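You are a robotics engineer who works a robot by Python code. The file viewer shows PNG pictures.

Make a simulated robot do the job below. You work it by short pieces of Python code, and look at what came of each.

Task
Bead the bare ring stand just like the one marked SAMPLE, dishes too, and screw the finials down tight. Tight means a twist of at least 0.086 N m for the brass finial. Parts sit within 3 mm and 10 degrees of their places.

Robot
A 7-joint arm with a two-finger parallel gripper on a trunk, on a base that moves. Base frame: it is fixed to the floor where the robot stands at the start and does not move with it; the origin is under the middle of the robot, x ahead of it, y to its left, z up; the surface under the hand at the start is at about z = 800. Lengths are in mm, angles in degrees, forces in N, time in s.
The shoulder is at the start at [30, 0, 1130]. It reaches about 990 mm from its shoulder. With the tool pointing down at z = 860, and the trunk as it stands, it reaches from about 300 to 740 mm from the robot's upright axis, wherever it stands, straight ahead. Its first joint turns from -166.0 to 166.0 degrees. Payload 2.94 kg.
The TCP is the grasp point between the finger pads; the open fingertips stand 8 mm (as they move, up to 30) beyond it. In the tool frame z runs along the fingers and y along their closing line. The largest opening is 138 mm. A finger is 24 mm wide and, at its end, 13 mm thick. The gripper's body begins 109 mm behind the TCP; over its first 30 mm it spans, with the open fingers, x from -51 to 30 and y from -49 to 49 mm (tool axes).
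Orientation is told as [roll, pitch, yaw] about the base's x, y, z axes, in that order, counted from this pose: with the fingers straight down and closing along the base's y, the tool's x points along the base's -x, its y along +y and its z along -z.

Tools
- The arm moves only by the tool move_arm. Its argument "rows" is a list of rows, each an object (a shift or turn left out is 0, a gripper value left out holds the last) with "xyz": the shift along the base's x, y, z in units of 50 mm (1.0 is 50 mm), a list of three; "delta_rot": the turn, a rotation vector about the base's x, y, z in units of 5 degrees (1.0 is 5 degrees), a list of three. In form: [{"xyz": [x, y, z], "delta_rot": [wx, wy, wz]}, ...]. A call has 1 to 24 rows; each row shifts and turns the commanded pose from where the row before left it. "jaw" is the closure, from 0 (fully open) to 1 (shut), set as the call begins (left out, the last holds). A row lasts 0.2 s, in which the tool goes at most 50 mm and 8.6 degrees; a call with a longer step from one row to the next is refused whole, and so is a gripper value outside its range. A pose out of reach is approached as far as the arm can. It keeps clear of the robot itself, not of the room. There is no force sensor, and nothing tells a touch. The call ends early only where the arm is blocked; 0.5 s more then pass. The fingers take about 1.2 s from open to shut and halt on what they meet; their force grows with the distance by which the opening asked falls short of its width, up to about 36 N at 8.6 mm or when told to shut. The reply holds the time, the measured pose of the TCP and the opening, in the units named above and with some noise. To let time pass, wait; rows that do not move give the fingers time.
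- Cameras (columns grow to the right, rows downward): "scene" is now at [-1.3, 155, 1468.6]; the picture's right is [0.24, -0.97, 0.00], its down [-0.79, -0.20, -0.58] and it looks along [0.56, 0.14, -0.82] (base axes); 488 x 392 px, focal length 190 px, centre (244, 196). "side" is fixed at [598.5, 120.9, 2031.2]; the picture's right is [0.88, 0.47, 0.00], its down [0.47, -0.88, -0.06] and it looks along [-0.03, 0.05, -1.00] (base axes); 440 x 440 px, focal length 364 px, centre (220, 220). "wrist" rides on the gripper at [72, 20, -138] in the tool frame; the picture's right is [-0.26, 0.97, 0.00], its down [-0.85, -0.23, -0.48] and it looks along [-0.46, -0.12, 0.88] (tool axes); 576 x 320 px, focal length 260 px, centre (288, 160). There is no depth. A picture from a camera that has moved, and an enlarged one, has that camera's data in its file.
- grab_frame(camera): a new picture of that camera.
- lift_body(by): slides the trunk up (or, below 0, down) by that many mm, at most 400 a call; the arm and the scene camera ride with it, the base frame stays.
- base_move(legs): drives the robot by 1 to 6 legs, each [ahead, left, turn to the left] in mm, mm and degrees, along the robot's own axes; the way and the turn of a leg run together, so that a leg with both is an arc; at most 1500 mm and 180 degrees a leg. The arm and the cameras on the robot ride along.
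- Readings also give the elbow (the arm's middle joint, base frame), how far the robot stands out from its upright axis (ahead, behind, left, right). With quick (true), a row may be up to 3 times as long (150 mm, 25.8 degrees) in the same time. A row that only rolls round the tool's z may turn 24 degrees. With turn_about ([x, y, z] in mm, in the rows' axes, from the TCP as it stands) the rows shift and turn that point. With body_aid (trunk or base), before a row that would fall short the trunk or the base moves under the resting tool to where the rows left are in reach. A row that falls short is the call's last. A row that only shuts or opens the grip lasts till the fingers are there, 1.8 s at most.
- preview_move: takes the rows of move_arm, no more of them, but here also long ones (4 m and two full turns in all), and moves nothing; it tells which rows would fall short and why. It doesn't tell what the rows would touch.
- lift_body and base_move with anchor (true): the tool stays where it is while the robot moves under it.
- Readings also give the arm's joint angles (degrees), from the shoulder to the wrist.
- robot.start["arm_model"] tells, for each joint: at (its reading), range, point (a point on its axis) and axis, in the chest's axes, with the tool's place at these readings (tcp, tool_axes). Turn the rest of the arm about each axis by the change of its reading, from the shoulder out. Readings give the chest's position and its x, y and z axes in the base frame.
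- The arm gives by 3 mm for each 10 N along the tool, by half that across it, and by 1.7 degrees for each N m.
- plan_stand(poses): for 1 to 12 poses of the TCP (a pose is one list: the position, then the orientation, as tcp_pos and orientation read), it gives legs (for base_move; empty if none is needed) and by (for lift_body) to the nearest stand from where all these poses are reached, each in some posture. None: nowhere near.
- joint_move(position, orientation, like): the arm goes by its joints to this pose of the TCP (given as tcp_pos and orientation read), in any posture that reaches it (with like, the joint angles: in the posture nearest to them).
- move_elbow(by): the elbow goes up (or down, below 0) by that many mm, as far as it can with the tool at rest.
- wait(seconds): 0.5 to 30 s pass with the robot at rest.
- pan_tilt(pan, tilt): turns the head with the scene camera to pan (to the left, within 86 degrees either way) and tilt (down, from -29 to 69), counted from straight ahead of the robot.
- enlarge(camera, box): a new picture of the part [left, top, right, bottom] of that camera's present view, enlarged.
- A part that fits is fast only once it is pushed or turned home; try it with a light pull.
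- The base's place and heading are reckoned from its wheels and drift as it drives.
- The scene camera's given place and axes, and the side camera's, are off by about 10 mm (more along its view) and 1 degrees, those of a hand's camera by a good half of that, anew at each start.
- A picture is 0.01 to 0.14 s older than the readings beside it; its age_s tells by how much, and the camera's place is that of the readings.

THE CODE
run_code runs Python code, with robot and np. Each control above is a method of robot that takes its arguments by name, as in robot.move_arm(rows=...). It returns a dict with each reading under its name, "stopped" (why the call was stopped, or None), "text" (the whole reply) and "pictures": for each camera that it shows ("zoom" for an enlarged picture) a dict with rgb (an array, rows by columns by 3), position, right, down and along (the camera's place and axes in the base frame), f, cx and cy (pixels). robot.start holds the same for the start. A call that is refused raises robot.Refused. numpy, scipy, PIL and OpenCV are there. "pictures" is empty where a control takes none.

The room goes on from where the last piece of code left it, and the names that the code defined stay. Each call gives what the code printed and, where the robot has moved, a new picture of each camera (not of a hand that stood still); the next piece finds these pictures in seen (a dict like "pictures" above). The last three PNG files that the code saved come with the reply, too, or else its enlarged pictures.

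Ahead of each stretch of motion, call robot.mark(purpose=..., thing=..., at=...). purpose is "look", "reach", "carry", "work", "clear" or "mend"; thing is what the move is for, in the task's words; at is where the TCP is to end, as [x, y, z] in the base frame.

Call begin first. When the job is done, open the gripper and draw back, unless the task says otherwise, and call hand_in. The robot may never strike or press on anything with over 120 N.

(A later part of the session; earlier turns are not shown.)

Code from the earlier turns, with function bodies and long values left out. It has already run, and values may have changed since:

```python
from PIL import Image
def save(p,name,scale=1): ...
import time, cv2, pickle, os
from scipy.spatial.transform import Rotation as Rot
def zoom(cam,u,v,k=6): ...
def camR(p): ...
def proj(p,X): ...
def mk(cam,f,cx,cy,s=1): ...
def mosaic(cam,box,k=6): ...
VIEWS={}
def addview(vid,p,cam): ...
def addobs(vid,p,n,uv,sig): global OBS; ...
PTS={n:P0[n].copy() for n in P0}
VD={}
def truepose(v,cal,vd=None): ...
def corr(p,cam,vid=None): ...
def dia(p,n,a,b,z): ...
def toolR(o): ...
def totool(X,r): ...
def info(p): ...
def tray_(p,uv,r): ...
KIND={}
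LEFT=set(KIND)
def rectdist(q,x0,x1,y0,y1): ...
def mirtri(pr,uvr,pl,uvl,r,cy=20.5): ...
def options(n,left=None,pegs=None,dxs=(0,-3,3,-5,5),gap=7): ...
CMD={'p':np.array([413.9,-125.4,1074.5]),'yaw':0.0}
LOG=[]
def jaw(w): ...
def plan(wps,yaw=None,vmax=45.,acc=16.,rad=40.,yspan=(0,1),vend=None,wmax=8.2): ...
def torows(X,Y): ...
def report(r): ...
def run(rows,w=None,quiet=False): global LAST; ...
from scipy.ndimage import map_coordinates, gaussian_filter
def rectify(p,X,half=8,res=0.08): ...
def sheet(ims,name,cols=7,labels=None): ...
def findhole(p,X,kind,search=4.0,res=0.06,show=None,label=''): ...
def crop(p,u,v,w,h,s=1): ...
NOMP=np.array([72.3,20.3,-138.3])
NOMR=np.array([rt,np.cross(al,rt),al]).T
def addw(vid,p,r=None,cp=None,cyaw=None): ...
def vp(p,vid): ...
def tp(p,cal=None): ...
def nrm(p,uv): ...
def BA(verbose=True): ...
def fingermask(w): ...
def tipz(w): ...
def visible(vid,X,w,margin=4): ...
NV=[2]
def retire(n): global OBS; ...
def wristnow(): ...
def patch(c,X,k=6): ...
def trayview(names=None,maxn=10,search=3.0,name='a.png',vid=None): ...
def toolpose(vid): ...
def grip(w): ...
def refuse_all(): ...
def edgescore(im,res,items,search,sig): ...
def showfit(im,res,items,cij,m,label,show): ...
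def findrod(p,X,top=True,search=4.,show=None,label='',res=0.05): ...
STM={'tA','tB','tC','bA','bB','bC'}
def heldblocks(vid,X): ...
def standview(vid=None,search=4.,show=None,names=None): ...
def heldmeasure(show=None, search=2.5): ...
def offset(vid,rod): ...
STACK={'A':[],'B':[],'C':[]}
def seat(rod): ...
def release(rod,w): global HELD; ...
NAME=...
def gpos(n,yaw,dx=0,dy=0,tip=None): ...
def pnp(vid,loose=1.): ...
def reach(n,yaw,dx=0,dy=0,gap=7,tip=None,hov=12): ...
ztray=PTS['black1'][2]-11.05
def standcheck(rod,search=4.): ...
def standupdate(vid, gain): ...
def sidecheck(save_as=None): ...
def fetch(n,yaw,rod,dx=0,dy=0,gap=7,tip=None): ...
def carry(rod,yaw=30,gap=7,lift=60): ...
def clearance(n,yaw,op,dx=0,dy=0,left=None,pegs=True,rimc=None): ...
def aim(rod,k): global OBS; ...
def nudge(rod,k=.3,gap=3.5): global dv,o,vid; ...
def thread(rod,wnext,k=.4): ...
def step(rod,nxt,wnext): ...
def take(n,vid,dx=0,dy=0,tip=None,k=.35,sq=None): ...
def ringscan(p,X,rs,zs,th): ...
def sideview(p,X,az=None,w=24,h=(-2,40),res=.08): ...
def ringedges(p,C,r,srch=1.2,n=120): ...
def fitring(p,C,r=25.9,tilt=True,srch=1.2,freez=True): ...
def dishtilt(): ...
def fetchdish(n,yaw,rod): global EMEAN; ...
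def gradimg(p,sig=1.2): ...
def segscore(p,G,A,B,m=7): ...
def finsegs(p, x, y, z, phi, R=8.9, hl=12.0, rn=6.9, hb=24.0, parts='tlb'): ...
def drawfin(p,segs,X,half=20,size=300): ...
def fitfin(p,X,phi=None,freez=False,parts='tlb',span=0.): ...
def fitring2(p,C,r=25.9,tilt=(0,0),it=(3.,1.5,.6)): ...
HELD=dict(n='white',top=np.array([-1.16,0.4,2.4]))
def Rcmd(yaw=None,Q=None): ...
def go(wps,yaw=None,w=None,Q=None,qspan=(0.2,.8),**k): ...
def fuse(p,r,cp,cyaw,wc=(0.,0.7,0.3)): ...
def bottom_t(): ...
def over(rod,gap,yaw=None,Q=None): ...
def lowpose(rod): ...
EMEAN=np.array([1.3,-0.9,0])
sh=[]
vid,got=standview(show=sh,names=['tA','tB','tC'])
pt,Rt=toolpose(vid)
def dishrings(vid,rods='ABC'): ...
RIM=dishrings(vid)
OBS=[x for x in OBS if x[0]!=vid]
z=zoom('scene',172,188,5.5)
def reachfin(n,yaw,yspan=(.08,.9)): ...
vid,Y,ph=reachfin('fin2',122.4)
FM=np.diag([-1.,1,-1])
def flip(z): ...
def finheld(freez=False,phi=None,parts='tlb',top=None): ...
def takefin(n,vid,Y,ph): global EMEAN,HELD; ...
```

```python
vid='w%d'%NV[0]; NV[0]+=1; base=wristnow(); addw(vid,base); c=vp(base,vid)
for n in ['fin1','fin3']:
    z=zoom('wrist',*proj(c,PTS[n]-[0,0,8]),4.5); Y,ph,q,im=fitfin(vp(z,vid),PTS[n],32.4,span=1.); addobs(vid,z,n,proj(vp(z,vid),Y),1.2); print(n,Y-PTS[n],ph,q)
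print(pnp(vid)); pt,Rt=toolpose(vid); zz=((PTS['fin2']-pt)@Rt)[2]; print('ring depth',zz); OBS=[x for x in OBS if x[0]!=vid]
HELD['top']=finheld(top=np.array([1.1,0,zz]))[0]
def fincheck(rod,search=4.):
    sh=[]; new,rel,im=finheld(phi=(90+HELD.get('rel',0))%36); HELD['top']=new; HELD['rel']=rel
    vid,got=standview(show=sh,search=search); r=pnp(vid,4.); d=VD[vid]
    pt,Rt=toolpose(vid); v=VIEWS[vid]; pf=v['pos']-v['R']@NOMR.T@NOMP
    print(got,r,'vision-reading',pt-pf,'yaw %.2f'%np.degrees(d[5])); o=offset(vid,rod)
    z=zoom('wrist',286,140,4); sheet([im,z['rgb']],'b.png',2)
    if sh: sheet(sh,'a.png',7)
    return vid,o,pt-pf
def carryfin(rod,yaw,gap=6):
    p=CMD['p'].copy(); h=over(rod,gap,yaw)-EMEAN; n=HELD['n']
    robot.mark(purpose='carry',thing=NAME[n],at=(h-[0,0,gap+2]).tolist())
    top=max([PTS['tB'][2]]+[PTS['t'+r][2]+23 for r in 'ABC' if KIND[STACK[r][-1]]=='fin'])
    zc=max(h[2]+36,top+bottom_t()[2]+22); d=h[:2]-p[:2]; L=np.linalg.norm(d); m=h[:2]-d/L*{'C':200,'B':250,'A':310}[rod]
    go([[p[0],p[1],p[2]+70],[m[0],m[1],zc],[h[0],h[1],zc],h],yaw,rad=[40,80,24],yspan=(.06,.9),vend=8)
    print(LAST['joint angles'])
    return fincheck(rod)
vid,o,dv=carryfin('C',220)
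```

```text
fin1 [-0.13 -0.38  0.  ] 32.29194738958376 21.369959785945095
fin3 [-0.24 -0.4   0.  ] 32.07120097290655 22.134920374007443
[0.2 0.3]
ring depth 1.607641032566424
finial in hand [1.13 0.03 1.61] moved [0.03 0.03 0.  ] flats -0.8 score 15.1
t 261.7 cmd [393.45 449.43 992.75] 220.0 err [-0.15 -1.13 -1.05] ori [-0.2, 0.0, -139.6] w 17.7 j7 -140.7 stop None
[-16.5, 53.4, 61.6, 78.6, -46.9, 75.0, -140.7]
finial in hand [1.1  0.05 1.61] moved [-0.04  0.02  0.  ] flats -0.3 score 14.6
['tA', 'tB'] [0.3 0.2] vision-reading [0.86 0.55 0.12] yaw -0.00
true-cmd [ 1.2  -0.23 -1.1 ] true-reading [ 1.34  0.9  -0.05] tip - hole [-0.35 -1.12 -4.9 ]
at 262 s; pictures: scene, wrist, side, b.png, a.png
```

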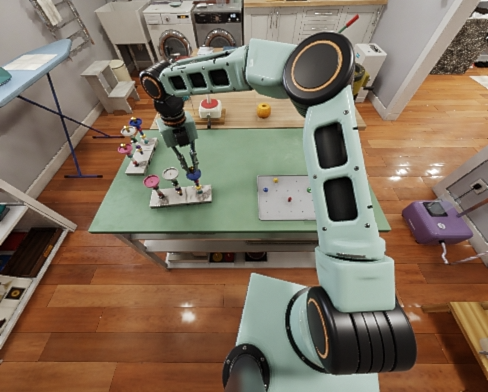

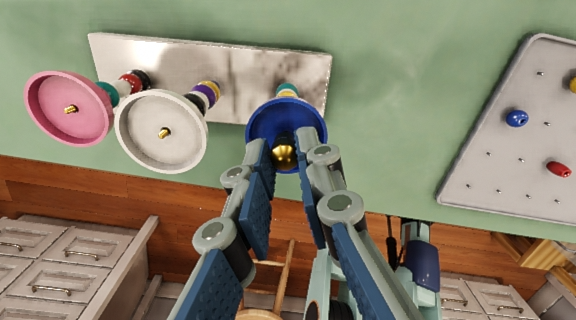

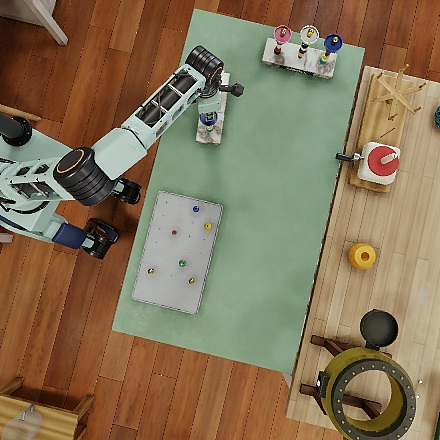

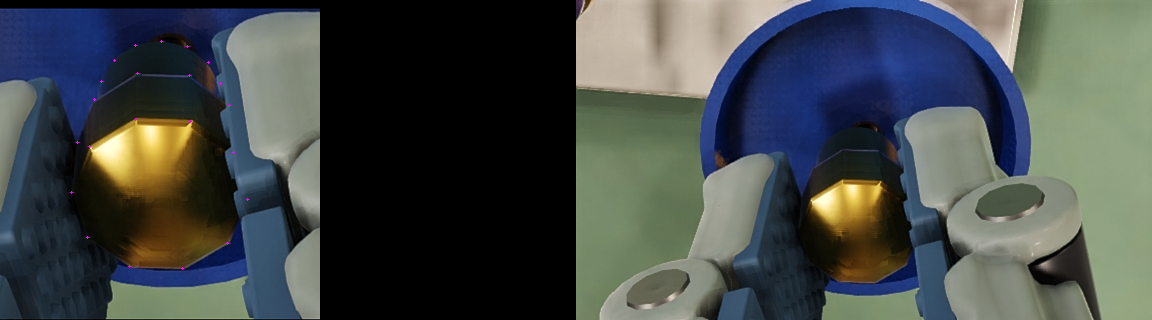

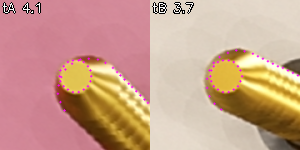

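```python
def ringnow(vid,rod):
    c=vp(wristnow(),vid); C=PTS['t'+rod]+RIM[rod]; u,v=proj(c,C); s=33*c['f']/((C-c['position'])@c['along'])*1.1
    Mq=vp(mosaic('wrist',[u-s,v-s,u+s,v+s],4),vid); r=fitring(Mq,C,srch=1.6); r=fitring(Mq,r[0],srch=.6); return r
r=ringnow(vid,'C'); print('rim seen - expected',r[0]-PTS['tC']-RIM['C'],r[1],r[2])
t,nom=aim('C',.6); p=CMD['p'].copy(); z0=p[2]+o[2]; print(t,p,z0)
robot.mark(purpose='work',thing='brass finial',at=[t[0],t[1],z0-7])
X=[p]+[np.array([*t,z]) for z in (z0+2.5,z0,z0-2,z0-3.5,z0-4.5)]; run(torows(np.array(X),np.full(len(X),CMD['yaw'])))
def screwstate(rod,held=True,names=None):
    global OBS
    sh=[]; ims=[]
    if held:
        new,rel,im=finheld(phi=None); HELD['top']=new; HELD['rel']=rel; ims.append(im)
    vid,got=standview(show=sh,search=4,names=names or [n for n in STM if n!='t'+rod]); r=pnp(vid,4.) if got else None
    pt,Rt=toolpose(vid); v=VIEWS[vid]; pf=v['pos']-v['R']@NOMR.T@NOMP; rr=ringnow(vid,rod)
    print(got,r,'vision-reading',pt-pf,'turn of view %.2f'%np.degrees(VD.get(vid,np.zeros(6))[5]),'true-cmd',pt-CMD['p'],'rim-tip',rr[0]-PTS['t'+rod],rr[1],rr[2])
    if held:
        B=pt+Rt@bottom_t(); yw=Rot.from_matrix(Rt@FM).as_euler('xyz',degrees=True)
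        print('base - tip',B-PTS['t'+rod],'base above floor %.2f'%(B[2]-(rr[0][2]-6.8)),'tool',yw,'flats at %.1f'%((yw[2]+90+rel)%36))
    OBS=[x for x in OBS if x[0]!=vid]
    u,v_=proj(vp(robot.grab_frame(camera='scene')['pictures']['scene'],'s0'),PTS['t'+rod]+[0,0,5]); z=zoom('scene',u,v_,6); z=crop(z,244,196,160,160,2)
    sheet(ims+[z['rgb']],'a.png'); return vid
vid=screwstate('C')
```

```text
rim seen - expected [ 1.15 -0.18  0.47] [-0.1   0.36] (82, 70)
[393.15 448.72] [393.45 449.43 992.75] 987.8506354791776
t 263.0 cmd [393.15 448.72 983.35] 220.0 err [ 0.85 -1.92 -0.45] ori [-0.3, 0.1, -139.6] w 17.7 j7 -140.4 stop None
finial in hand [1.25 0.05 1.61] moved [0.15 0.   0.  ] flats -0.1 score 15.1
['tA', 'tB'] [0.2 0.2] vision-reading [0.72 0.43 0.12] turn of view -0.07 true-cmd [ 1.57 -0.65 -0.19] rim-tip [ 0.52  0.06 -0.03] [-0.17  0.17] (76, 71)
base - tip [ 0.78  0.28 -3.59] base above floor 3.24 tool [  -0.27    0.12 -139.67] flats at 22.3
at 263 s; pictures: scene, wrist, side, a.png
```

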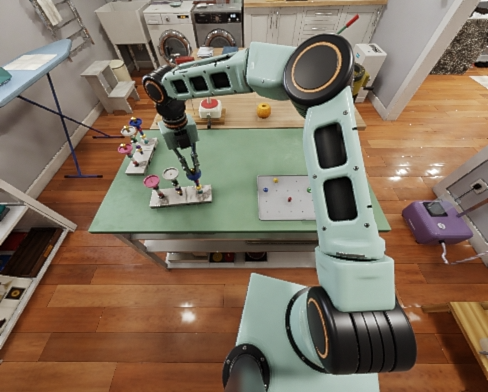

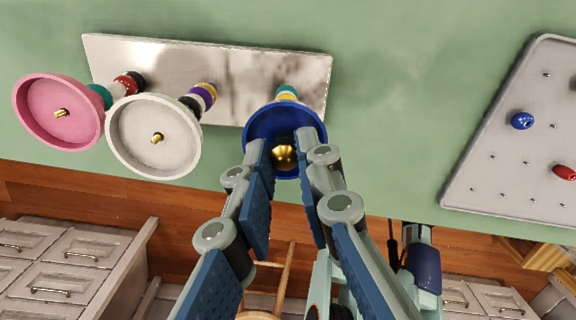

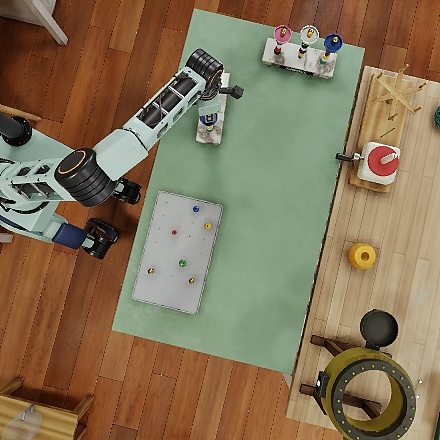

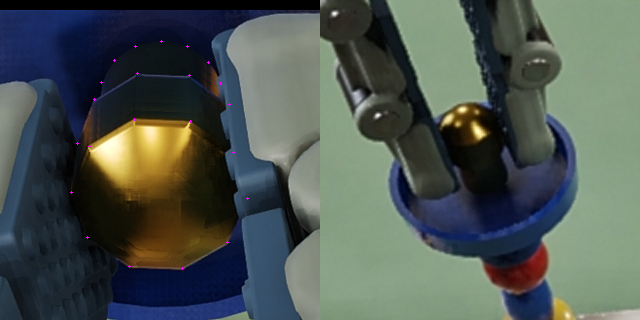

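```python
def lean(r=None):
    r=r or LAST; a=np.array(r['chest axes']); return np.round(np.array([a[0,2],a[1,2],a[0,1]])*1e4).astype(int).tolist(),r['chest position']
for cp,cy,r in LOG[-12:]: print(r['time'],np.round(cp),lean(r))
```

```text
238.5 [366. 530. 975.] ([0, 0, 0], [-0.3, -0.5, 1129.3])
242.8 [511. -51. 871.] ([17, -4, 0], [-1.9, 0.3, 1130.2])
244.5 [511. -51. 931.] ([1, -1, 0], [0.5, 0.6, 1131.5])
248.5 [ 366.  525. 1011.] ([-1, -2, 0], [-1.3, 0.2, 1129.6])
249.7 [365. 524. 998.] ([0, -1, 0], [-1.4, 0.2, 1129.6])
250.9 [366. 524. 975.] ([1, -2, 1], [-1.5, 0.3, 1129.6])
251.6 [366. 524. 975.] ([0, -1, 0], [-1.4, 0.2, 1129.5])
255.8 [511. -51. 871.] ([0, -1, 0], [0.6, -0.3, 1130.3])
256.8 [511. -50. 846.] ([-1, 0, 0], [0.7, -0.4, 1130.2])
257.6 [511. -50. 846.] ([0, 0, 0], [0.6, -0.4, 1130.2])
261.7 [393. 449. 993.] ([-1, -1, 0], [0.3, 1.3, 1129.1])
263.0 [393. 449. 983.] ([1, -1, 1], [0.1, 1.3, 1129.1])
at 263 s; pictures: none, as the robot has not moved
```

```python
def run(rows,w=None,quiet=False,quick=False):
    global LAST
    kw={} if w is None else {'jaw':jaw(w)}
    if quick: kw['quick']=True
    for i in range(0,len(rows),24):
        ch=rows[i:i+24]; r=robot.move_arm(rows=ch,**kw)
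        LAST=r
        if not r['stopped']:
            CMD['p']=CMD['p']+50*np.sum([x.get('xyz',[0,0,0]) for x in ch],0); CMD['yaw']+=5*sum(x.get('delta_rot',[0,0,0])[2] for x in ch)
        LOG.append((CMD['p'].copy(),CMD['yaw'],{k:v for k,v in r.items() if k not in('pictures','text')}))
        if not quiet: report(r); print('   lean',lean(r))
        if r['stopped']: print(r['text']); raise RuntimeError('stopped')
    return r
def turn(dyaw,dz=0.,dxy=(0,0),rate=18.,ecc=None,zfirst=0.,w=None):
    # turn about the finial's axis; ecc is that axis in the tool frame
    ecc=np.array([*(HELD['top'][:2] if ecc is None else ecc),0.]); n=int(np.ceil(abs(dyaw)/rate))+1
    wt=np.ones(n); wt[0]=wt[-1]=.5; s=np.r_[0,np.cumsum(wt)/wt.sum()]; Y=CMD['yaw']+dyaw*s
    A=CMD['p']+Rcmd()@ecc; X=np.array([A+np.array([dxy[0]*min(1,3*a),dxy[1]*min(1,3*a),dz*a+zfirst*(a>0)])-Rcmd(y)@ecc for y,a in zip(Y,s)])
    rows=torows(X,Y)
    try: return run(rows,w)
    except robot.Refused as e:
        if not globals().get('SAIDQ'): print('refused:',e); globals()['SAIDQ']=True
        return run(rows,w,quick=True)
turn(-100,dz=-.6,zfirst=-.8,dxy=(-.4,-.1),rate=15)
vid=screwstate('C'); print(LAST['joint angles'])
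```

```text
t 265.1 cmd [393.17 450.49 981.95] 120.0 err [ 1.33 -0.69  0.55] ori [-0.2, 0.0, 120.2] w 17.7 j7 -49.1 stop None
   lean ([2, 0, 1], [-1.1, -0.2, 1130.5])
finial in hand [ 1.07 -0.03  1.61] moved [-0.18 -0.09  0.  ] flats 0.2 score 15.4
[] None vision-reading [0. 0. 0.] turn of view 0.00 true-cmd [ 1.6  -0.72  0.44] rim-tip [ 0.33  0.12 -0.18] [-0.15  0.15] (79, 71)
base - tip [ 0.48  0.21 -4.36] base above floor 2.62 tool [ -0.11   0.   120.22] flats at 30.4
[-25.5, 45.7, 42.0, 79.0, -31.4, 67.1, -49.1]
at 265 s; pictures: scene, wrist, side, a.png
```

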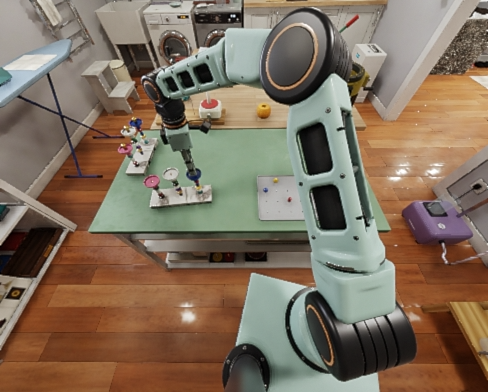

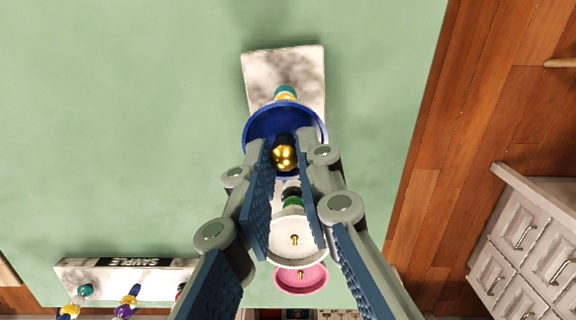

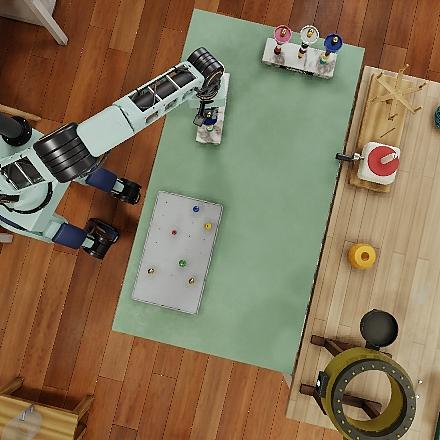

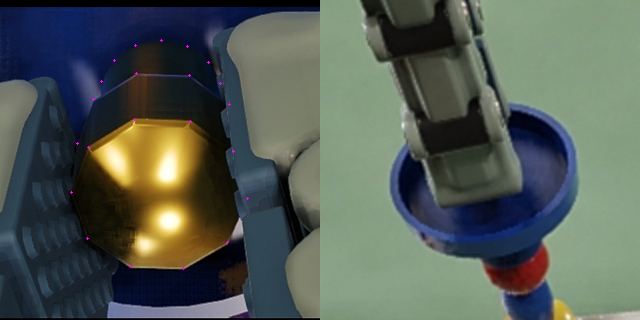

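```python
turn(-100,dz=-.5,dxy=(-.3,-.1),rate=18)
vid=screwstate('C'); print(LAST['joint angles'])
```

```text
t 266.8 cmd [394.42 449.88 981.45] 20.0 err [ 2.38 -1.58  1.25] ori [0.2, -0.4, 20.0] w 17.7 j7 41.1 stop None
   lean ([2, 0, 0], [-1.1, -0.2, 1130.8])
finial in hand [0.9  0.03 1.61] moved [-0.17  0.07  0.  ] flats 1.0 score 15.5
['tA', 'tB'] [0.1 0.2] vision-reading [-1.31  0.13 -0.16] turn of view -0.09 true-cmd [ 0.84 -1.15  0.8 ] rim-tip [-0.57 -0.32  0.13] [0.02 0.11] (85, 70)
base - tip [-0.38 -0.12 -4.5 ] base above floor 2.17 tool [ 0.17 -0.33 20.01] flats at 3.0
[-37.0, 40.6, 21.7, 79.3, -15.8, 62.7, 41.1]
at 267 s; pictures: scene, wrist, side, a.png
```

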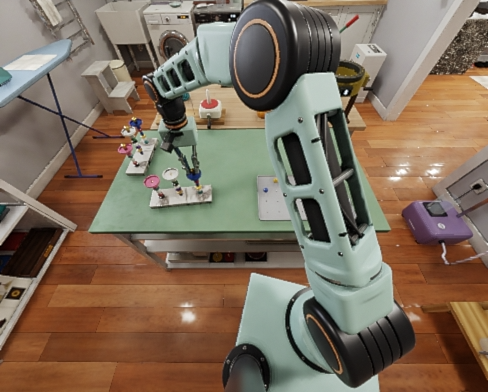

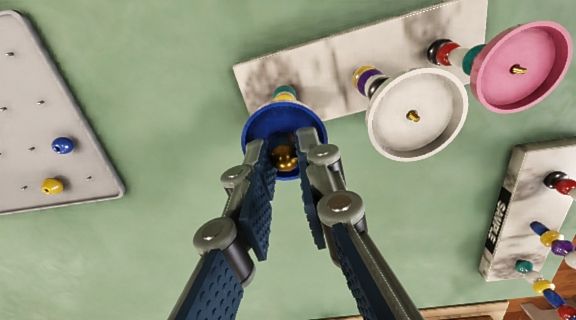

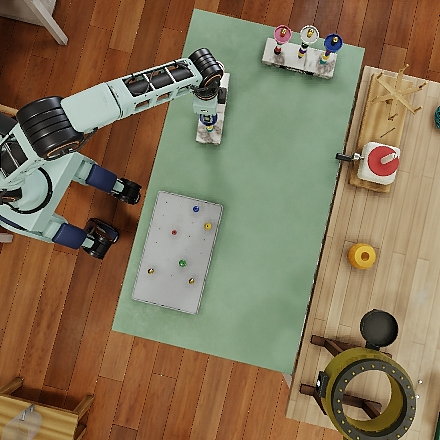

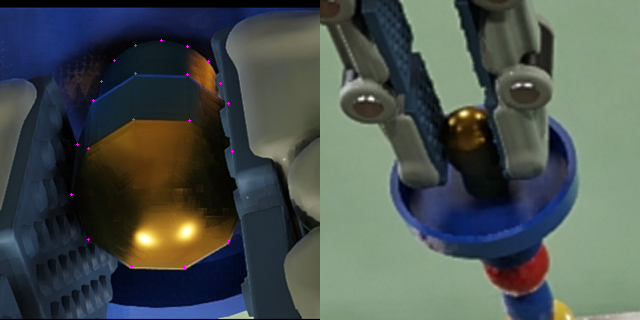

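```python
turn(-116,dz=-.4,rate=18)
vid=screwstate('C'); print(LAST['joint angles']); 
def scenefin(rod):
    b=robot.grab_frame(camera='scene')['pictures']['scene']; u,v_=proj(vp(b,'s0'),PTS['t'+rod]+[0,0,8]); return crop(zoom('scene',u,v_,6),244,196,110,110,4)
import glob; fs=sorted(glob.glob('*zoom*'),key=os.path.getmtime); print(len(fs),fs[-3:],os.listdir('.')[:5])
```

```text
t 268.7 cmd [393.44 448.71 981.05] -96.0 err [ 1.36 -1.61  0.65] ori [0.0, 0.3, -96.3] w 17.7 j7 144.5 stop None
   lean ([1, 1, 0], [-0.9, -0.2, 1130.8])
finial in hand [ 0.8  -0.09  1.61] moved [-0.1  -0.12  0.  ] flats 1.4 score 14.6
['tB'] [0.] vision-reading [0.09 0.7  0.  ] turn of view -0.02 true-cmd [ 1.75 -0.66  0.79] rim-tip [0.29 0.25 0.24] [ 0.12 -0.13] (80, 73)
base - tip [ 0.3   0.29 -4.91] base above floor 1.65 tool [  0.     0.27 -96.21] flats at 31.1
[-54.0, 38.8, -5.0, 79.6, 3.8, 61.5, 144.5]
0 [] ['now.json', '.link', 'tray.png', '.new', 'a.png']
at 269 s; pictures: scene, wrist, side, a.png
```

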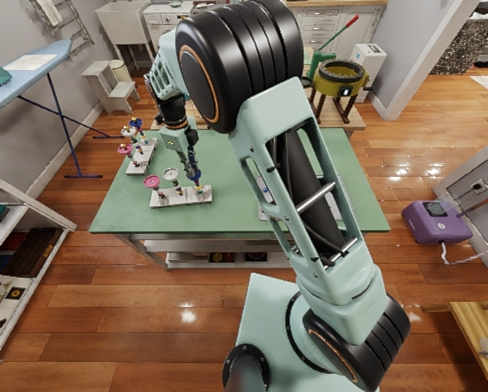

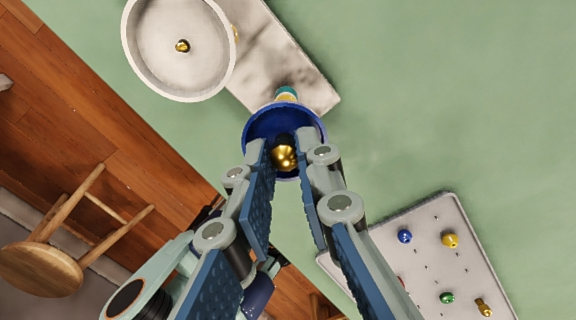

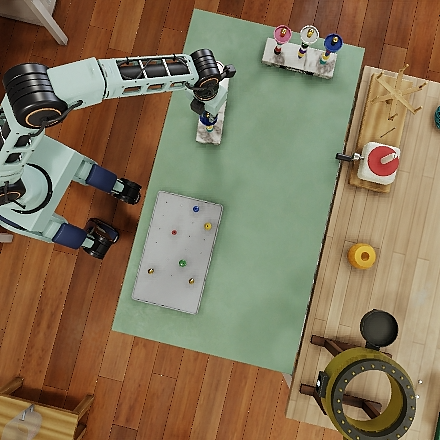

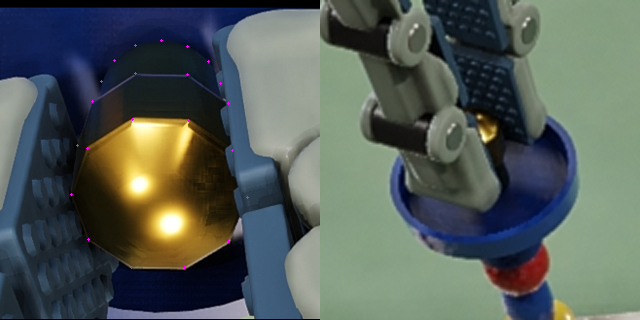

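```python
def freefin(rod,label=''):
    # the finial is coaxial with its rod: fit height and flats
    global OBS
    vid,got=standview(search=4,names=[n for n in STM if n!='t'+rod]); r=pnp(vid,4.) if got else None; rr=ringnow(vid,rod); c=vp(wristnow(),vid)
    X=np.array([*PTS['t'+rod][:2],rr[0][2]-6.8+23.8+1.5]); z=vp(zoom('wrist',*proj(c,X-[0,0,7]),6),vid)
    Y,ph,q,im=fitfin(z,X,None,span=1.); o_=np.array(c['position']); d=Y-o_
    def height(xy): t=((xy-o_[:2])@d[:2])/(d[:2]@d[:2]); return (o_+t*d)[2]
    pt,Rt=toolpose(vid); OBS=[x for x in OBS if x[0]!=vid]
    print(label,got,'true-cmd',pt-CMD['p'],'finial off axis',Y[:2]-X[:2],'flats at %.1f'%ph,'score %.1f'%q,'base-tip (by rod) %.2f'%(height(X[:2])-23.8-PTS['t'+rod][2]),'above floor (by dish) %.2f'%(height(rr[0][:2])-23.8-rr[0][2]+6.8),'rim-tip',rr[0]-PTS['t'+rod],'in tool',(Y-pt)@Rt)
    return dict(Y=Y,ph=ph,pt=pt,Rt=Rt,im=im,rim=rr[0],vid=vid,z=z)
grip(27); f1=freefin('C','open')
ecc=((f1['Y']-f1['pt'])@f1['Rt'])[:2]
# wind back, ending centred on the finial
dxy=f1['Y'][:2]-f1['pt'][:2]; print(dxy)
turn(324,dz=0.,dxy=dxy*.8,ecc=(0,0),rate=23)
f2=freefin('C','wound'); sheet([f1['im'],f2['im'],scenefin('C')],'a.png'); print(LAST['joint angles'])
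```

```text
t 269.2 cmd [393.44 448.71 981.05] -96.0 err [ 0.66 -2.31 -0.95] ori [0.1, -0.2, -96.1] w 26.7 j7 144.7 stop None
   lean ([0, 1, 0], [-0.9, -0.3, 1130.7])
open ['tB'] true-cmd [ 0.49 -1.27 -1.54] finial off axis [0.36 0.22] flats at 32.4 score 18.9 base-tip (by rod) -5.63 above floor (by dish) 1.54 rim-tip [0.31 0.27 0.3 ] in tool [ 1.6   1.17 -0.63]
[1.33 1.47]
t 272.8 cmd [394.5  449.88 981.05] 228.0 err [ 1.   -2.38 -1.75] ori [0.1, 0.1, -131.7] w 26.7 j7 -147.2 stop None
   lean ([-3, 1, 0], [-0.6, -0.3, 1130.5])
wound ['tA', 'tB'] true-cmd [ 1.65 -1.6  -1.43] finial off axis [0.38 0.21] flats at 30.7 score 17.7 base-tip (by rod) -5.77 above floor (by dish) 1.58 rim-tip [0.47 0.14 0.3 ] in tool [-0.12 -1.05 -0.52]
Traceback (most recent call last):
  File "code76", line 17, in <module>
    f2=freefin('C','wound'); sheet([f1['im'],f2['im'],scenefin('C')],'a.png'); print(LAST['joint angles'])
                             ~~~~~^^^^^^^^^^^^^^^^^^^^^^^^^^^^^^^^^^^^^^^^^^^
  File "code15", line 10, in sheet
    h=max(i.shape[0] for i in ims); w=max(i.shape[1] for i in ims); rows=-(-len(ims)//cols); cols=min(cols,len(ims))
  File "code15", line 10, in <genexpr>
    h=max(i.shape[0] for i in ims); w=max(i.shape[1] for i in ims); rows=-(-len(ims)//cols); cols=min(cols,len(ims))
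          ^^^^^^^
AttributeError: 'dict' object has no attribute 'shape'
at 273 s; pictures: scene, wrist, side, 1055_zoom.png, 1057_zoom.png, 1059_zoom.png
```

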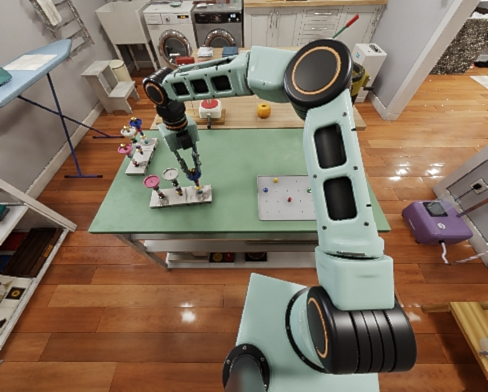

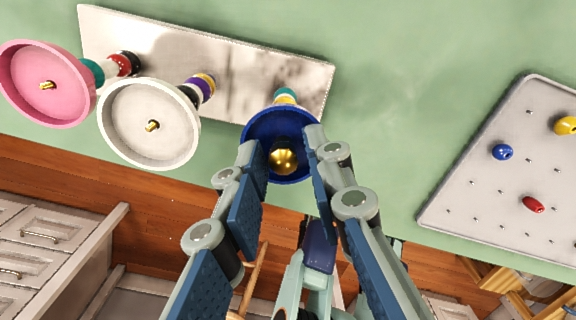

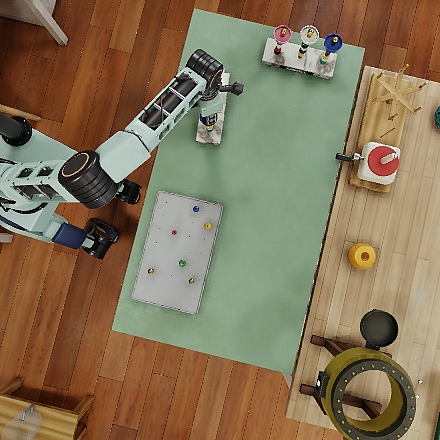

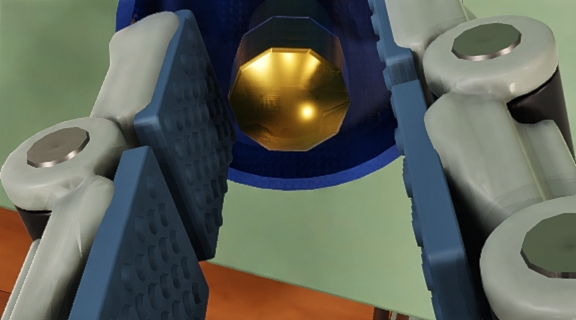

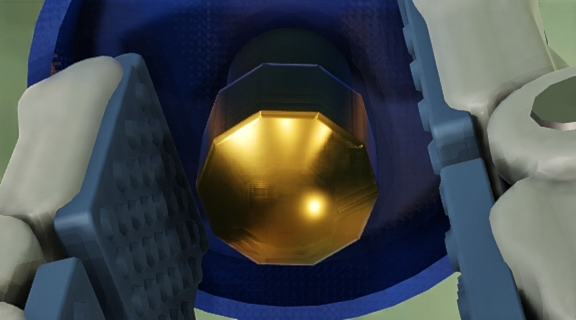

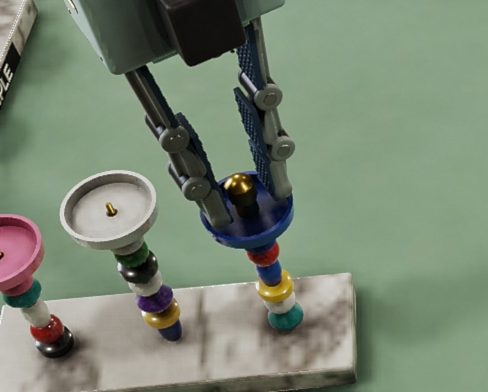

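```python
def standpose(ref=None):
    Mx=vp(mosaic('scene',[144,180,218,214]),'s0'); C=PTS['bB'].copy()
    if ref is not None: C=ref['C']
    im=rectify(Mx,C,125,.4); g=im.astype(np.float32); m=(g[...,1]-.5*(g[...,0]+g[...,2])); m=cv2.GaussianBlur(np.clip(m/20,0,1),(0,0),1.5)
    if ref is None: return dict(C=C,m=m)
    e=(PTS['bA']-PTS['bC'])[:2]; e/=np.linalg.norm(e); nn=np.array([e[1],-e[0]]); out=[]
    # the near lower edge of the marble: its shift across at both ends; the right end's shift along
    def prof(m,P,d,t):
        s=np.arange(-14,14,.2); Q=P+s[:,None,None]*d+np.linspace(-9,9,19)[None,:,None]*t; return map_coordinates(m,[(125-Q[...,1])/.4,(125+Q[...,0])/.4],order=1).mean(1)
    for P,d,t in [(-52*nn+85*e,nn,e),(-52*nn-100*e,nn,e),(-118*e-10*nn,e,nn)]:
        a,b=prof(ref['m'],P,d,t),prof(m,P,d,t); f=lambda a:(np.arange(len(a)-1)*np.abs(np.diff(a))**3).sum()/(np.abs(np.diff(a))**3).sum()*.2; out.append(f(b)-f(a))
    print('stand moved: across at left %.1f, at right %.1f, along %.1f'%tuple(out),'turn %.2f'%np.degrees((out[1]-out[0])/185)); return out
SREF=standpose(); Image.fromarray((SREF['m']*255).astype(np.uint8)).save('b.png')
def regrip(f,w,dz=0.):
    global HELD
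    d=np.r_[(f['Y'][:2]-f['pt'][:2])*.8,dz]; a=((f['ph']-90-Rot.from_matrix(f['Rt']@FM).as_euler('xyz',degrees=True)[2])+18)%36-18
    if np.hypot(*d[:2])>.6 or abs(a)>2 or dz: run([{'xyz':(d/50).tolist(),'delta_rot':[0,0,a/5]},{'xyz':[0,0,0]}],w)
    else: grip(w)
    top=(f['Y']-f['pt']-[d[0],d[1],dz])@f['Rt']; HELD=dict(n=FIN,top=top); new,rel,im=finheld(); HELD['top']=new; HELD['rel']=rel
FIN='fin2'; regrip(f2,14.2)
turn(-200,dz=-1.0,rate=20)
vid=screwstate('C'); standpose(SREF)
```

```text
t 273.2 cmd [393.8  450.37 981.05] 228.5 err [-0.1  -2.07 -1.95] ori [0.1, 0.1, -131.2] w 18.0 j7 -147.5 stop None
   lean ([0, 0, 0], [-0.9, -0.2, 1130.5])
finial in hand [ 0.98 -0.05 -0.52] moved [1.01 0.16 0.  ] flats 0.3 score 15.3
t 276.2 cmd [395.26 451.66 980.05] 28.5 err [ 0.14 -2.66 -0.95] ori [0.1, 0.0, 28.6] w 18.0 j7 33.0 stop None
   lean ([-2, -1, 0], [-1.1, 0.2, 1129.2])
finial in hand [ 0.93 -0.07 -0.52] moved [-0.05 -0.02  0.  ] flats 1.3 score 15.4
['tA', 'tB'] [0.2 0.2] vision-reading [-0.49 -0.1   0.14] turn of view -0.01 true-cmd [ 0.16 -2.56 -0.99] rim-tip [-0.49 -0.2  -0.01] [0.07 0.1 ] (81, 73)
base - tip [-0.28 -0.04 -5.56] base above floor 1.25 tool [ 0.14 -0.03 28.69] flats at 12.0
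stand moved: across at left 0.2, at right 0.5, along -0.3 turn 0.11
at 276 s; pictures: scene, wrist, side, b.png, a.png
```

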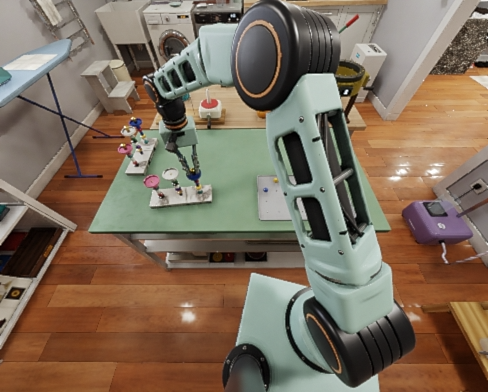

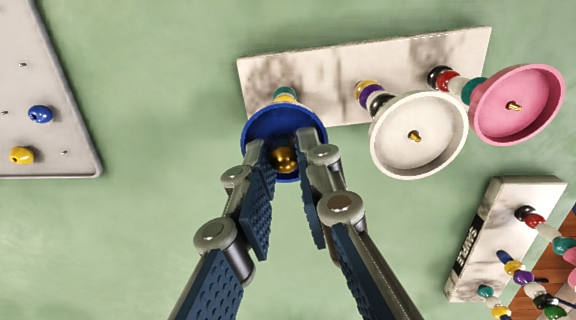

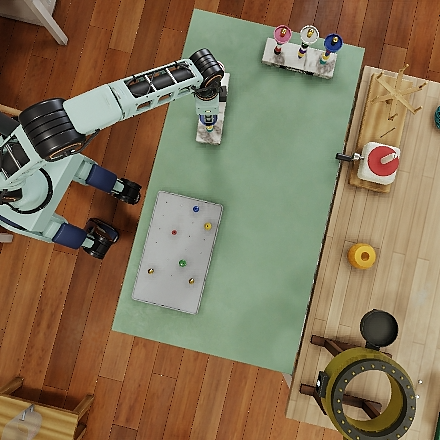

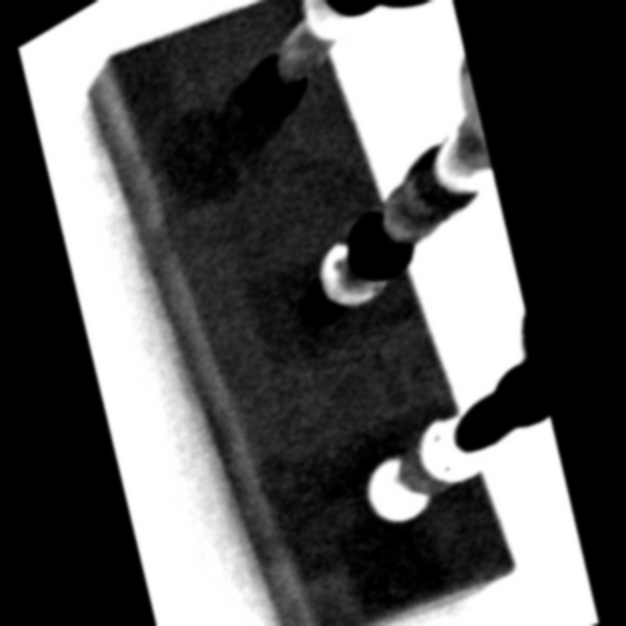

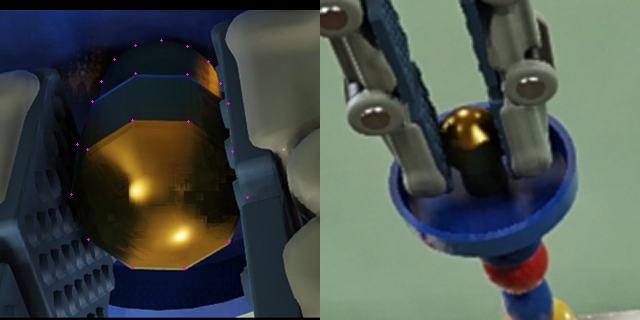

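```python
f3=freefin('C','gripped')
def basecircle(f,rod):
    # the neck's foot against the dish floor, brightened
    im=rectify(f['z'],np.array([f['rim'][0],f['rim'][1],f['rim'][2]-6.8]),11,.05).astype(float); return np.clip((im/255)**.55*330,0,255).astype(np.uint8)
sheet([basecircle(f,'C') for f in (f1,f2,f3)],'a.png'); sheet([scenefin('C')['rgb']],'b.png')
```

```text
gripped ['tA', 'tB'] true-cmd [ 0.16 -2.55 -1.  ] finial off axis [-0.35 -0.05] flats at 11.6 score 15.2 base-tip (by rod) -5.95 above floor (by dish) 1.81 rim-tip [-0.49 -0.2  -0.01] in tool [ 0.99  0.02 -0.78]
at 276 s; pictures: a.png, b.png
```

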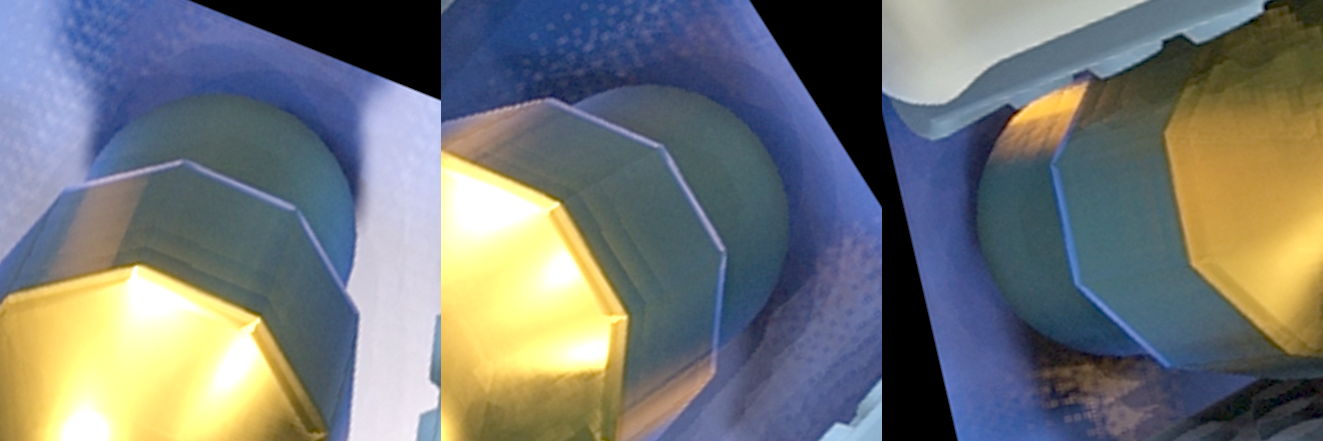

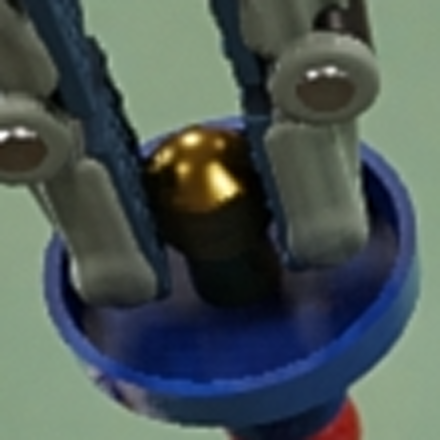

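```python
def windback(rod,ang=324,label='wound'):
    grip(27); f=freefin(rod,'open'); dxy=f['Y'][:2]-f['pt'][:2]
    zt=f['Y'][2]+0.6-f['pt'][2]
    turn(ang,dz=float(np.clip(zt*.6,-1.5,1.5)),dxy=dxy*.7,ecc=(0,0),rate=23.5)
    g=freefin(rod,label); return f,g
turn(-124,dz=-.1,rate=20)
new,rel,im=finheld()
f4,f5=windback('C'); sheet([f2['im'],f5['im'],scenefin('C')['rgb']],'a.png'); standpose(SREF)
```

```text
t 278.2 cmd [394.46 450.22 979.95] -95.5 err [ 0.24 -2.32 -1.25] ori [-0.3, 0.1, -95.7] w 18.0 j7 143.6 stop None
   lean ([-2, 1, 0], [-1.1, -0.0, 1129.2])
finial in hand [ 0.89 -0.02 -0.52] moved [-0.04  0.04  0.  ] flats 1.1 score 15.4
t 279.5 cmd [394.46 450.22 979.95] -95.5 err [ 1.34 -2.22 -1.55] ori [0.2, 0.2, -95.1] w 26.9 j7 143.4 stop None
   lean ([0, 0, 0], [-1.3, 0.1, 1129.2])
open ['tB'] true-cmd [ 1.41 -1.5  -1.09] finial off axis [0.51 0.31] flats at 32.2 score 19.3 base-tip (by rod) -5.88 above floor (by dish) 1.13 rim-tip [0.37 0.14 0.28] in tool [ 0.24 -0.48 -1.27]
t 283.0 cmd [394.14 450.41 981.07] 228.5 err [ 0.86 -2.61 -0.77] ori [0.1, 0.1, -131.2] w 26.9 j7 -148.2 stop None
   lean ([1, 0, 0], [-1.4, 0.1, 1129.4])
wound ['tA', 'tB'] true-cmd [ 1.19 -2.99 -0.24] finial off axis [0.67 0.29] flats at 31.5 score 18.0 base-tip (by rod) -6.46 above floor (by dish) 1.05 rim-tip [0.5  0.11 0.19] in tool [ 1.33 -0.84  0.8 ]
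stand moved: across at left 0.2, at right 0.1, along -0.1 turn -0.03
at 283 s; pictures: scene, wrist, side, a.png
```

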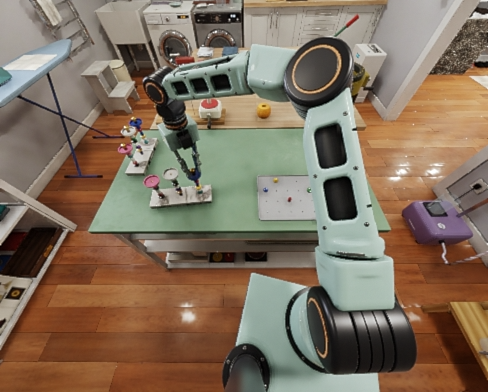

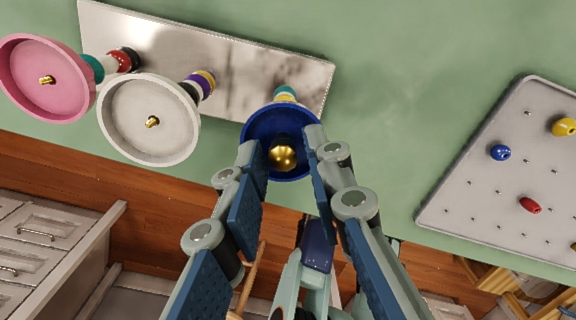

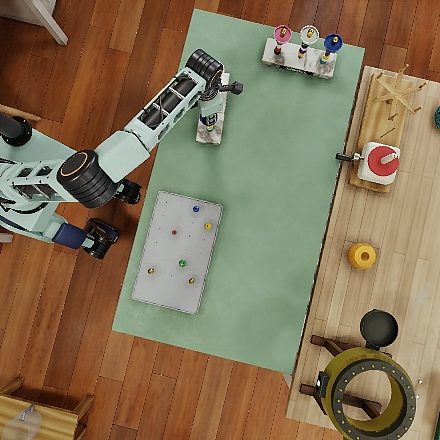

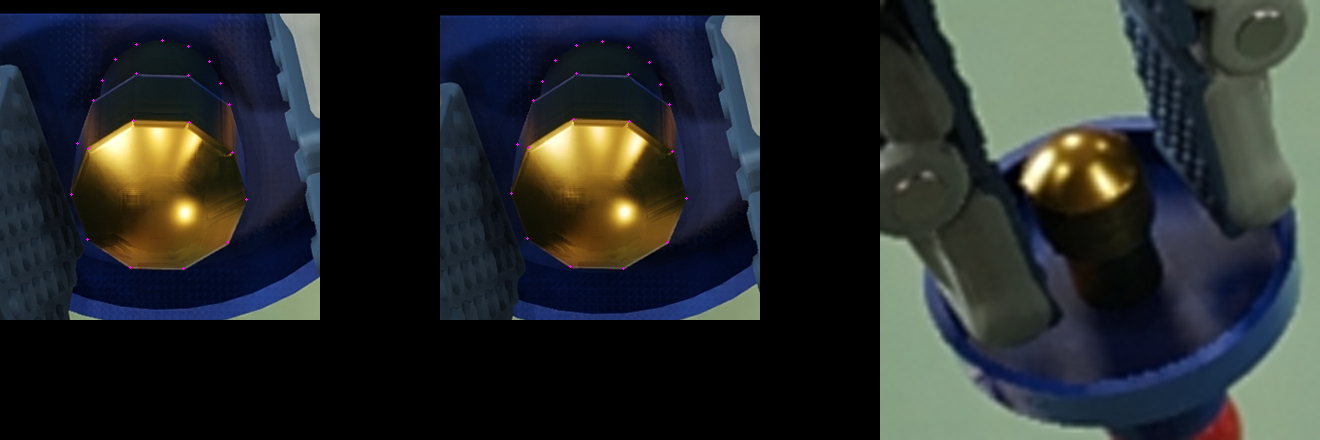

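```python
def turncheck(dy,dz=0.,rate=22):
    r0=HELD['rel']; turn(dy,dz=dz,rate=rate); new,rel,im=finheld(); HELD['top']=new; HELD['rel']=rel
    slip=(rel-r0+18)%36-18; s=standpose(SREF); tn=np.degrees((s[1]-s[0])/185); print('slip %.1f'%slip)
    return slip,tn,im
regrip(f5,16.0)
s,tn,im=turncheck(-216,-.4)
if abs(s)<2.5 and abs(tn)<1:
    s,tn,im=turncheck(-108,-.2)
    if abs(s)<2.5 and abs(tn)<1: f6,f7=windback('C'); im=f7['im']
sheet([im,scenefin('C')['rgb']],'a.png')
```

```text
t 283.6 cmd [394.33 451.66 981.07] 229.0 err [ 1.17 -4.26 -1.47] ori [0.2, 0.0, -130.8] w 17.9 j7 -148.5 stop None
   lean ([0, 2, -1], [-1.3, -0.1, 1129.4])
finial in hand [0.5  0.06 0.8 ] moved [0.24 0.22 0.  ] flats 1.0 score 15.5
t 286.1 cmd [395.21 452.06 980.67] 13.0 err [-0.21 -3.46 -1.07] ori [0.3, 0.3, 13.0] w 17.9 j7 46.5 stop None
   lean ([-2, 0, 0], [-1.1, 0.1, 1128.7])
finial in hand [ 0.97 -0.17  0.8 ] moved [ 0.46 -0.23  0.  ] flats 8.5 score 14.5
stand moved: across at left 0.7, at right 1.4, along 0.1 turn 0.24
slip 7.5
at 286 s; pictures: scene, wrist, side, a.png
```

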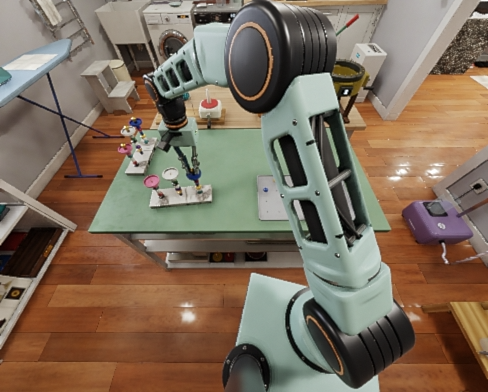

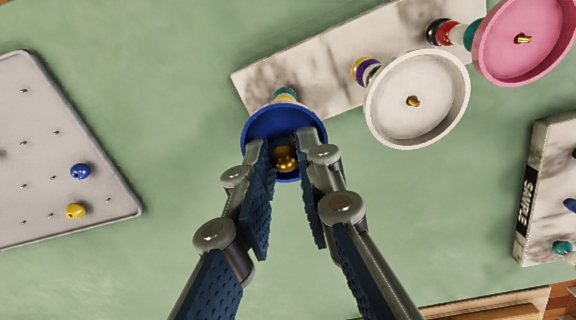

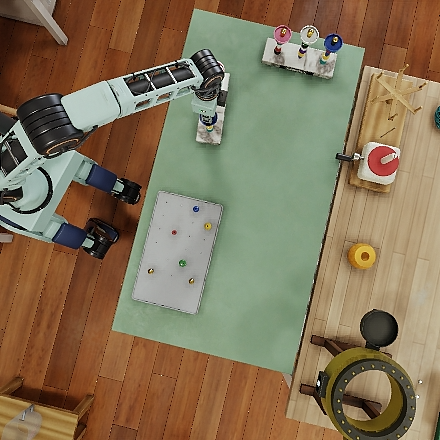

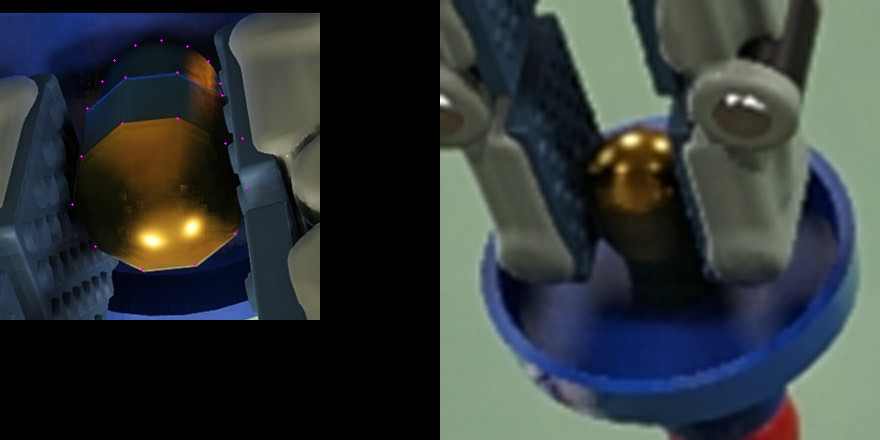

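```python
f=freefin('C','gripped')
s,tn,im=turncheck(-24,0,rate=12)
g=freefin('C','gripped'); sheet([f['im'],g['im']],'a.png')
```

```text
gripped ['tA', 'tB'] true-cmd [ 0.48 -3.16 -1.03] finial off axis [-0.69  0.02] flats at 3.8 score 15.9 base-tip (by rod) -6.33 above floor (by dish) 1.16 rim-tip [-0.52 -0.18  0.26] in tool [ 1.49  0.15 -0.46]
t 287.0 cmd [395.28 451.66 980.67] -11.0 err [-0.38 -3.36 -0.97] ori [-0.3, -0.1, -10.8] w 17.9 j7 68.1 stop None
   lean ([-1, 1, 0], [-1.2, -0.0, 1128.7])
finial in hand [ 1.1  -0.19  0.8 ] moved [ 0.13 -0.01  0.  ] flats 9.1 score 13.6
stand moved: across at left 0.7, at right 2.2, along 0.2 turn 0.46
slip 0.6
gripped ['tB'] true-cmd [ 0.47 -3.04 -0.6 ] finial off axis [-0.65  0.18] flats at 16.3 score 15.4 base-tip (by rod) -6.03 above floor (by dish) 1.04 rim-tip [-0.48 -0.04  0.48] in tool [ 1.53 -0.04 -0.26]
at 287 s; pictures: scene, wrist, side, a.png
```

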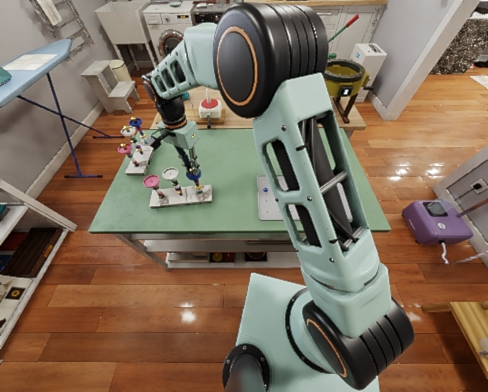

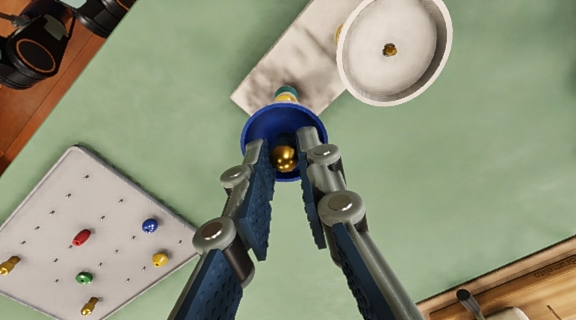

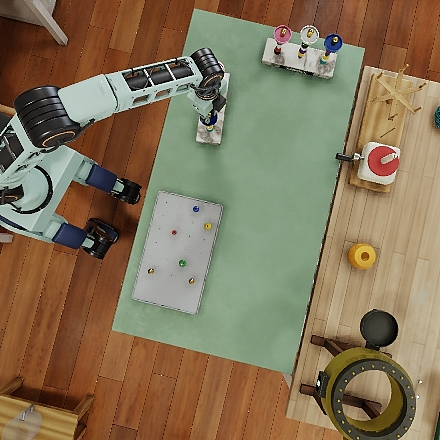

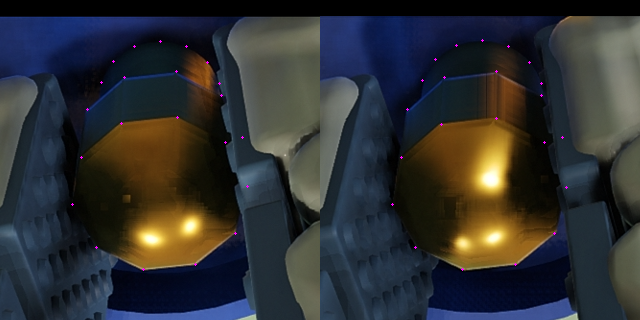

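```python
s,tn,im=turncheck(-84,-.15)
if -2<s<5 and abs(tn)<1.5:
    f6,f7=windback('C'); regrip(f7,15.6)
    s,tn,im=turncheck(-164,-.3)
sheet([im,scenefin('C')['rgb']],'a.png')
```

```text
t 288.3 cmd [394.26 450.58 980.52] -95.0 err [ 0.74 -3.18  0.18] ori [-0.1, -0.2, -95.1] w 17.9 j7 143.9 stop None
   lean ([1, 1, 0], [-0.0, -1.2, 1129.6])
finial in hand [0.86 0.05 0.8 ] moved [-0.24  0.23  0.  ] flats 12.7 score 16.5
stand moved: across at left -0.4, at right 0.7, along -0.0 turn 0.33
slip 3.7
t 289.1 cmd [394.26 450.58 980.52] -95.0 err [ 0.84 -1.78  0.58] ori [-0.1, -0.2, -94.9] w 27.2 j7 143.6 stop None
   lean ([0, 1, 0], [0.1, -1.1, 1129.7])
open ['tB'] true-cmd [ 1.28 -1.65  0.16] finial off axis [0.52 0.74] flats at 6.7 score 21.8 base-tip (by rod) -6.57 above floor (by dish) 0.59 rim-tip [0.31 0.28 0.32] in tool [ 0.49 -0.17  0.51]
t 292.4 cmd [394.17 450.93 980.57] 229.0 err [ 1.03 -1.83  0.43] ori [0.0, 0.0, -130.6] w 27.6 j7 -148.6 stop None
   lean ([-1, -1, 0], [0.3, 0.3, 1128.7])
wound ['tA', 'tB'] true-cmd [ 1.86 -1.88  0.06] finial off axis [1.04 0.36] flats at 6.0 score 18.2 base-tip (by rod) -6.89 above floor (by dish) 0.54 rim-tip [0.63 0.03 0.35] in tool [-0.06 -0.07  0.44]
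t 293.0 cmd [394.1  450.93 980.57] 239.6 err [ 0.9  -1.63  0.03] ori [0.0, 0.0, -120.4] w 17.8 j7 -158.1 stop None
   lean ([-1, -1, 0], [0.2, 0.3, 1128.7])
finial in hand [-0.24  0.03  0.44] moved [-0.22  0.05  0.  ] flats 1.7 score 15.5
t 295.6 cmd [393.98 450.47 980.27] 75.6 err [ 1.12 -2.67 -0.97] ori [0.0, -0.1, 75.5] w 17.8 j7 -8.9 stop None
   lean ([-2, -3, 0], [0.1, 0.0, 1130.7])
finial in hand [-0.37  0.03  0.44] moved [-0.13 -0.01  0.  ] flats 7.2 score 15.1
stand moved: across at left -0.4, at right 1.1, along -0.1 turn 0.47
slip 5.5
at 296 s; pictures: scene, wrist, side, a.png
```

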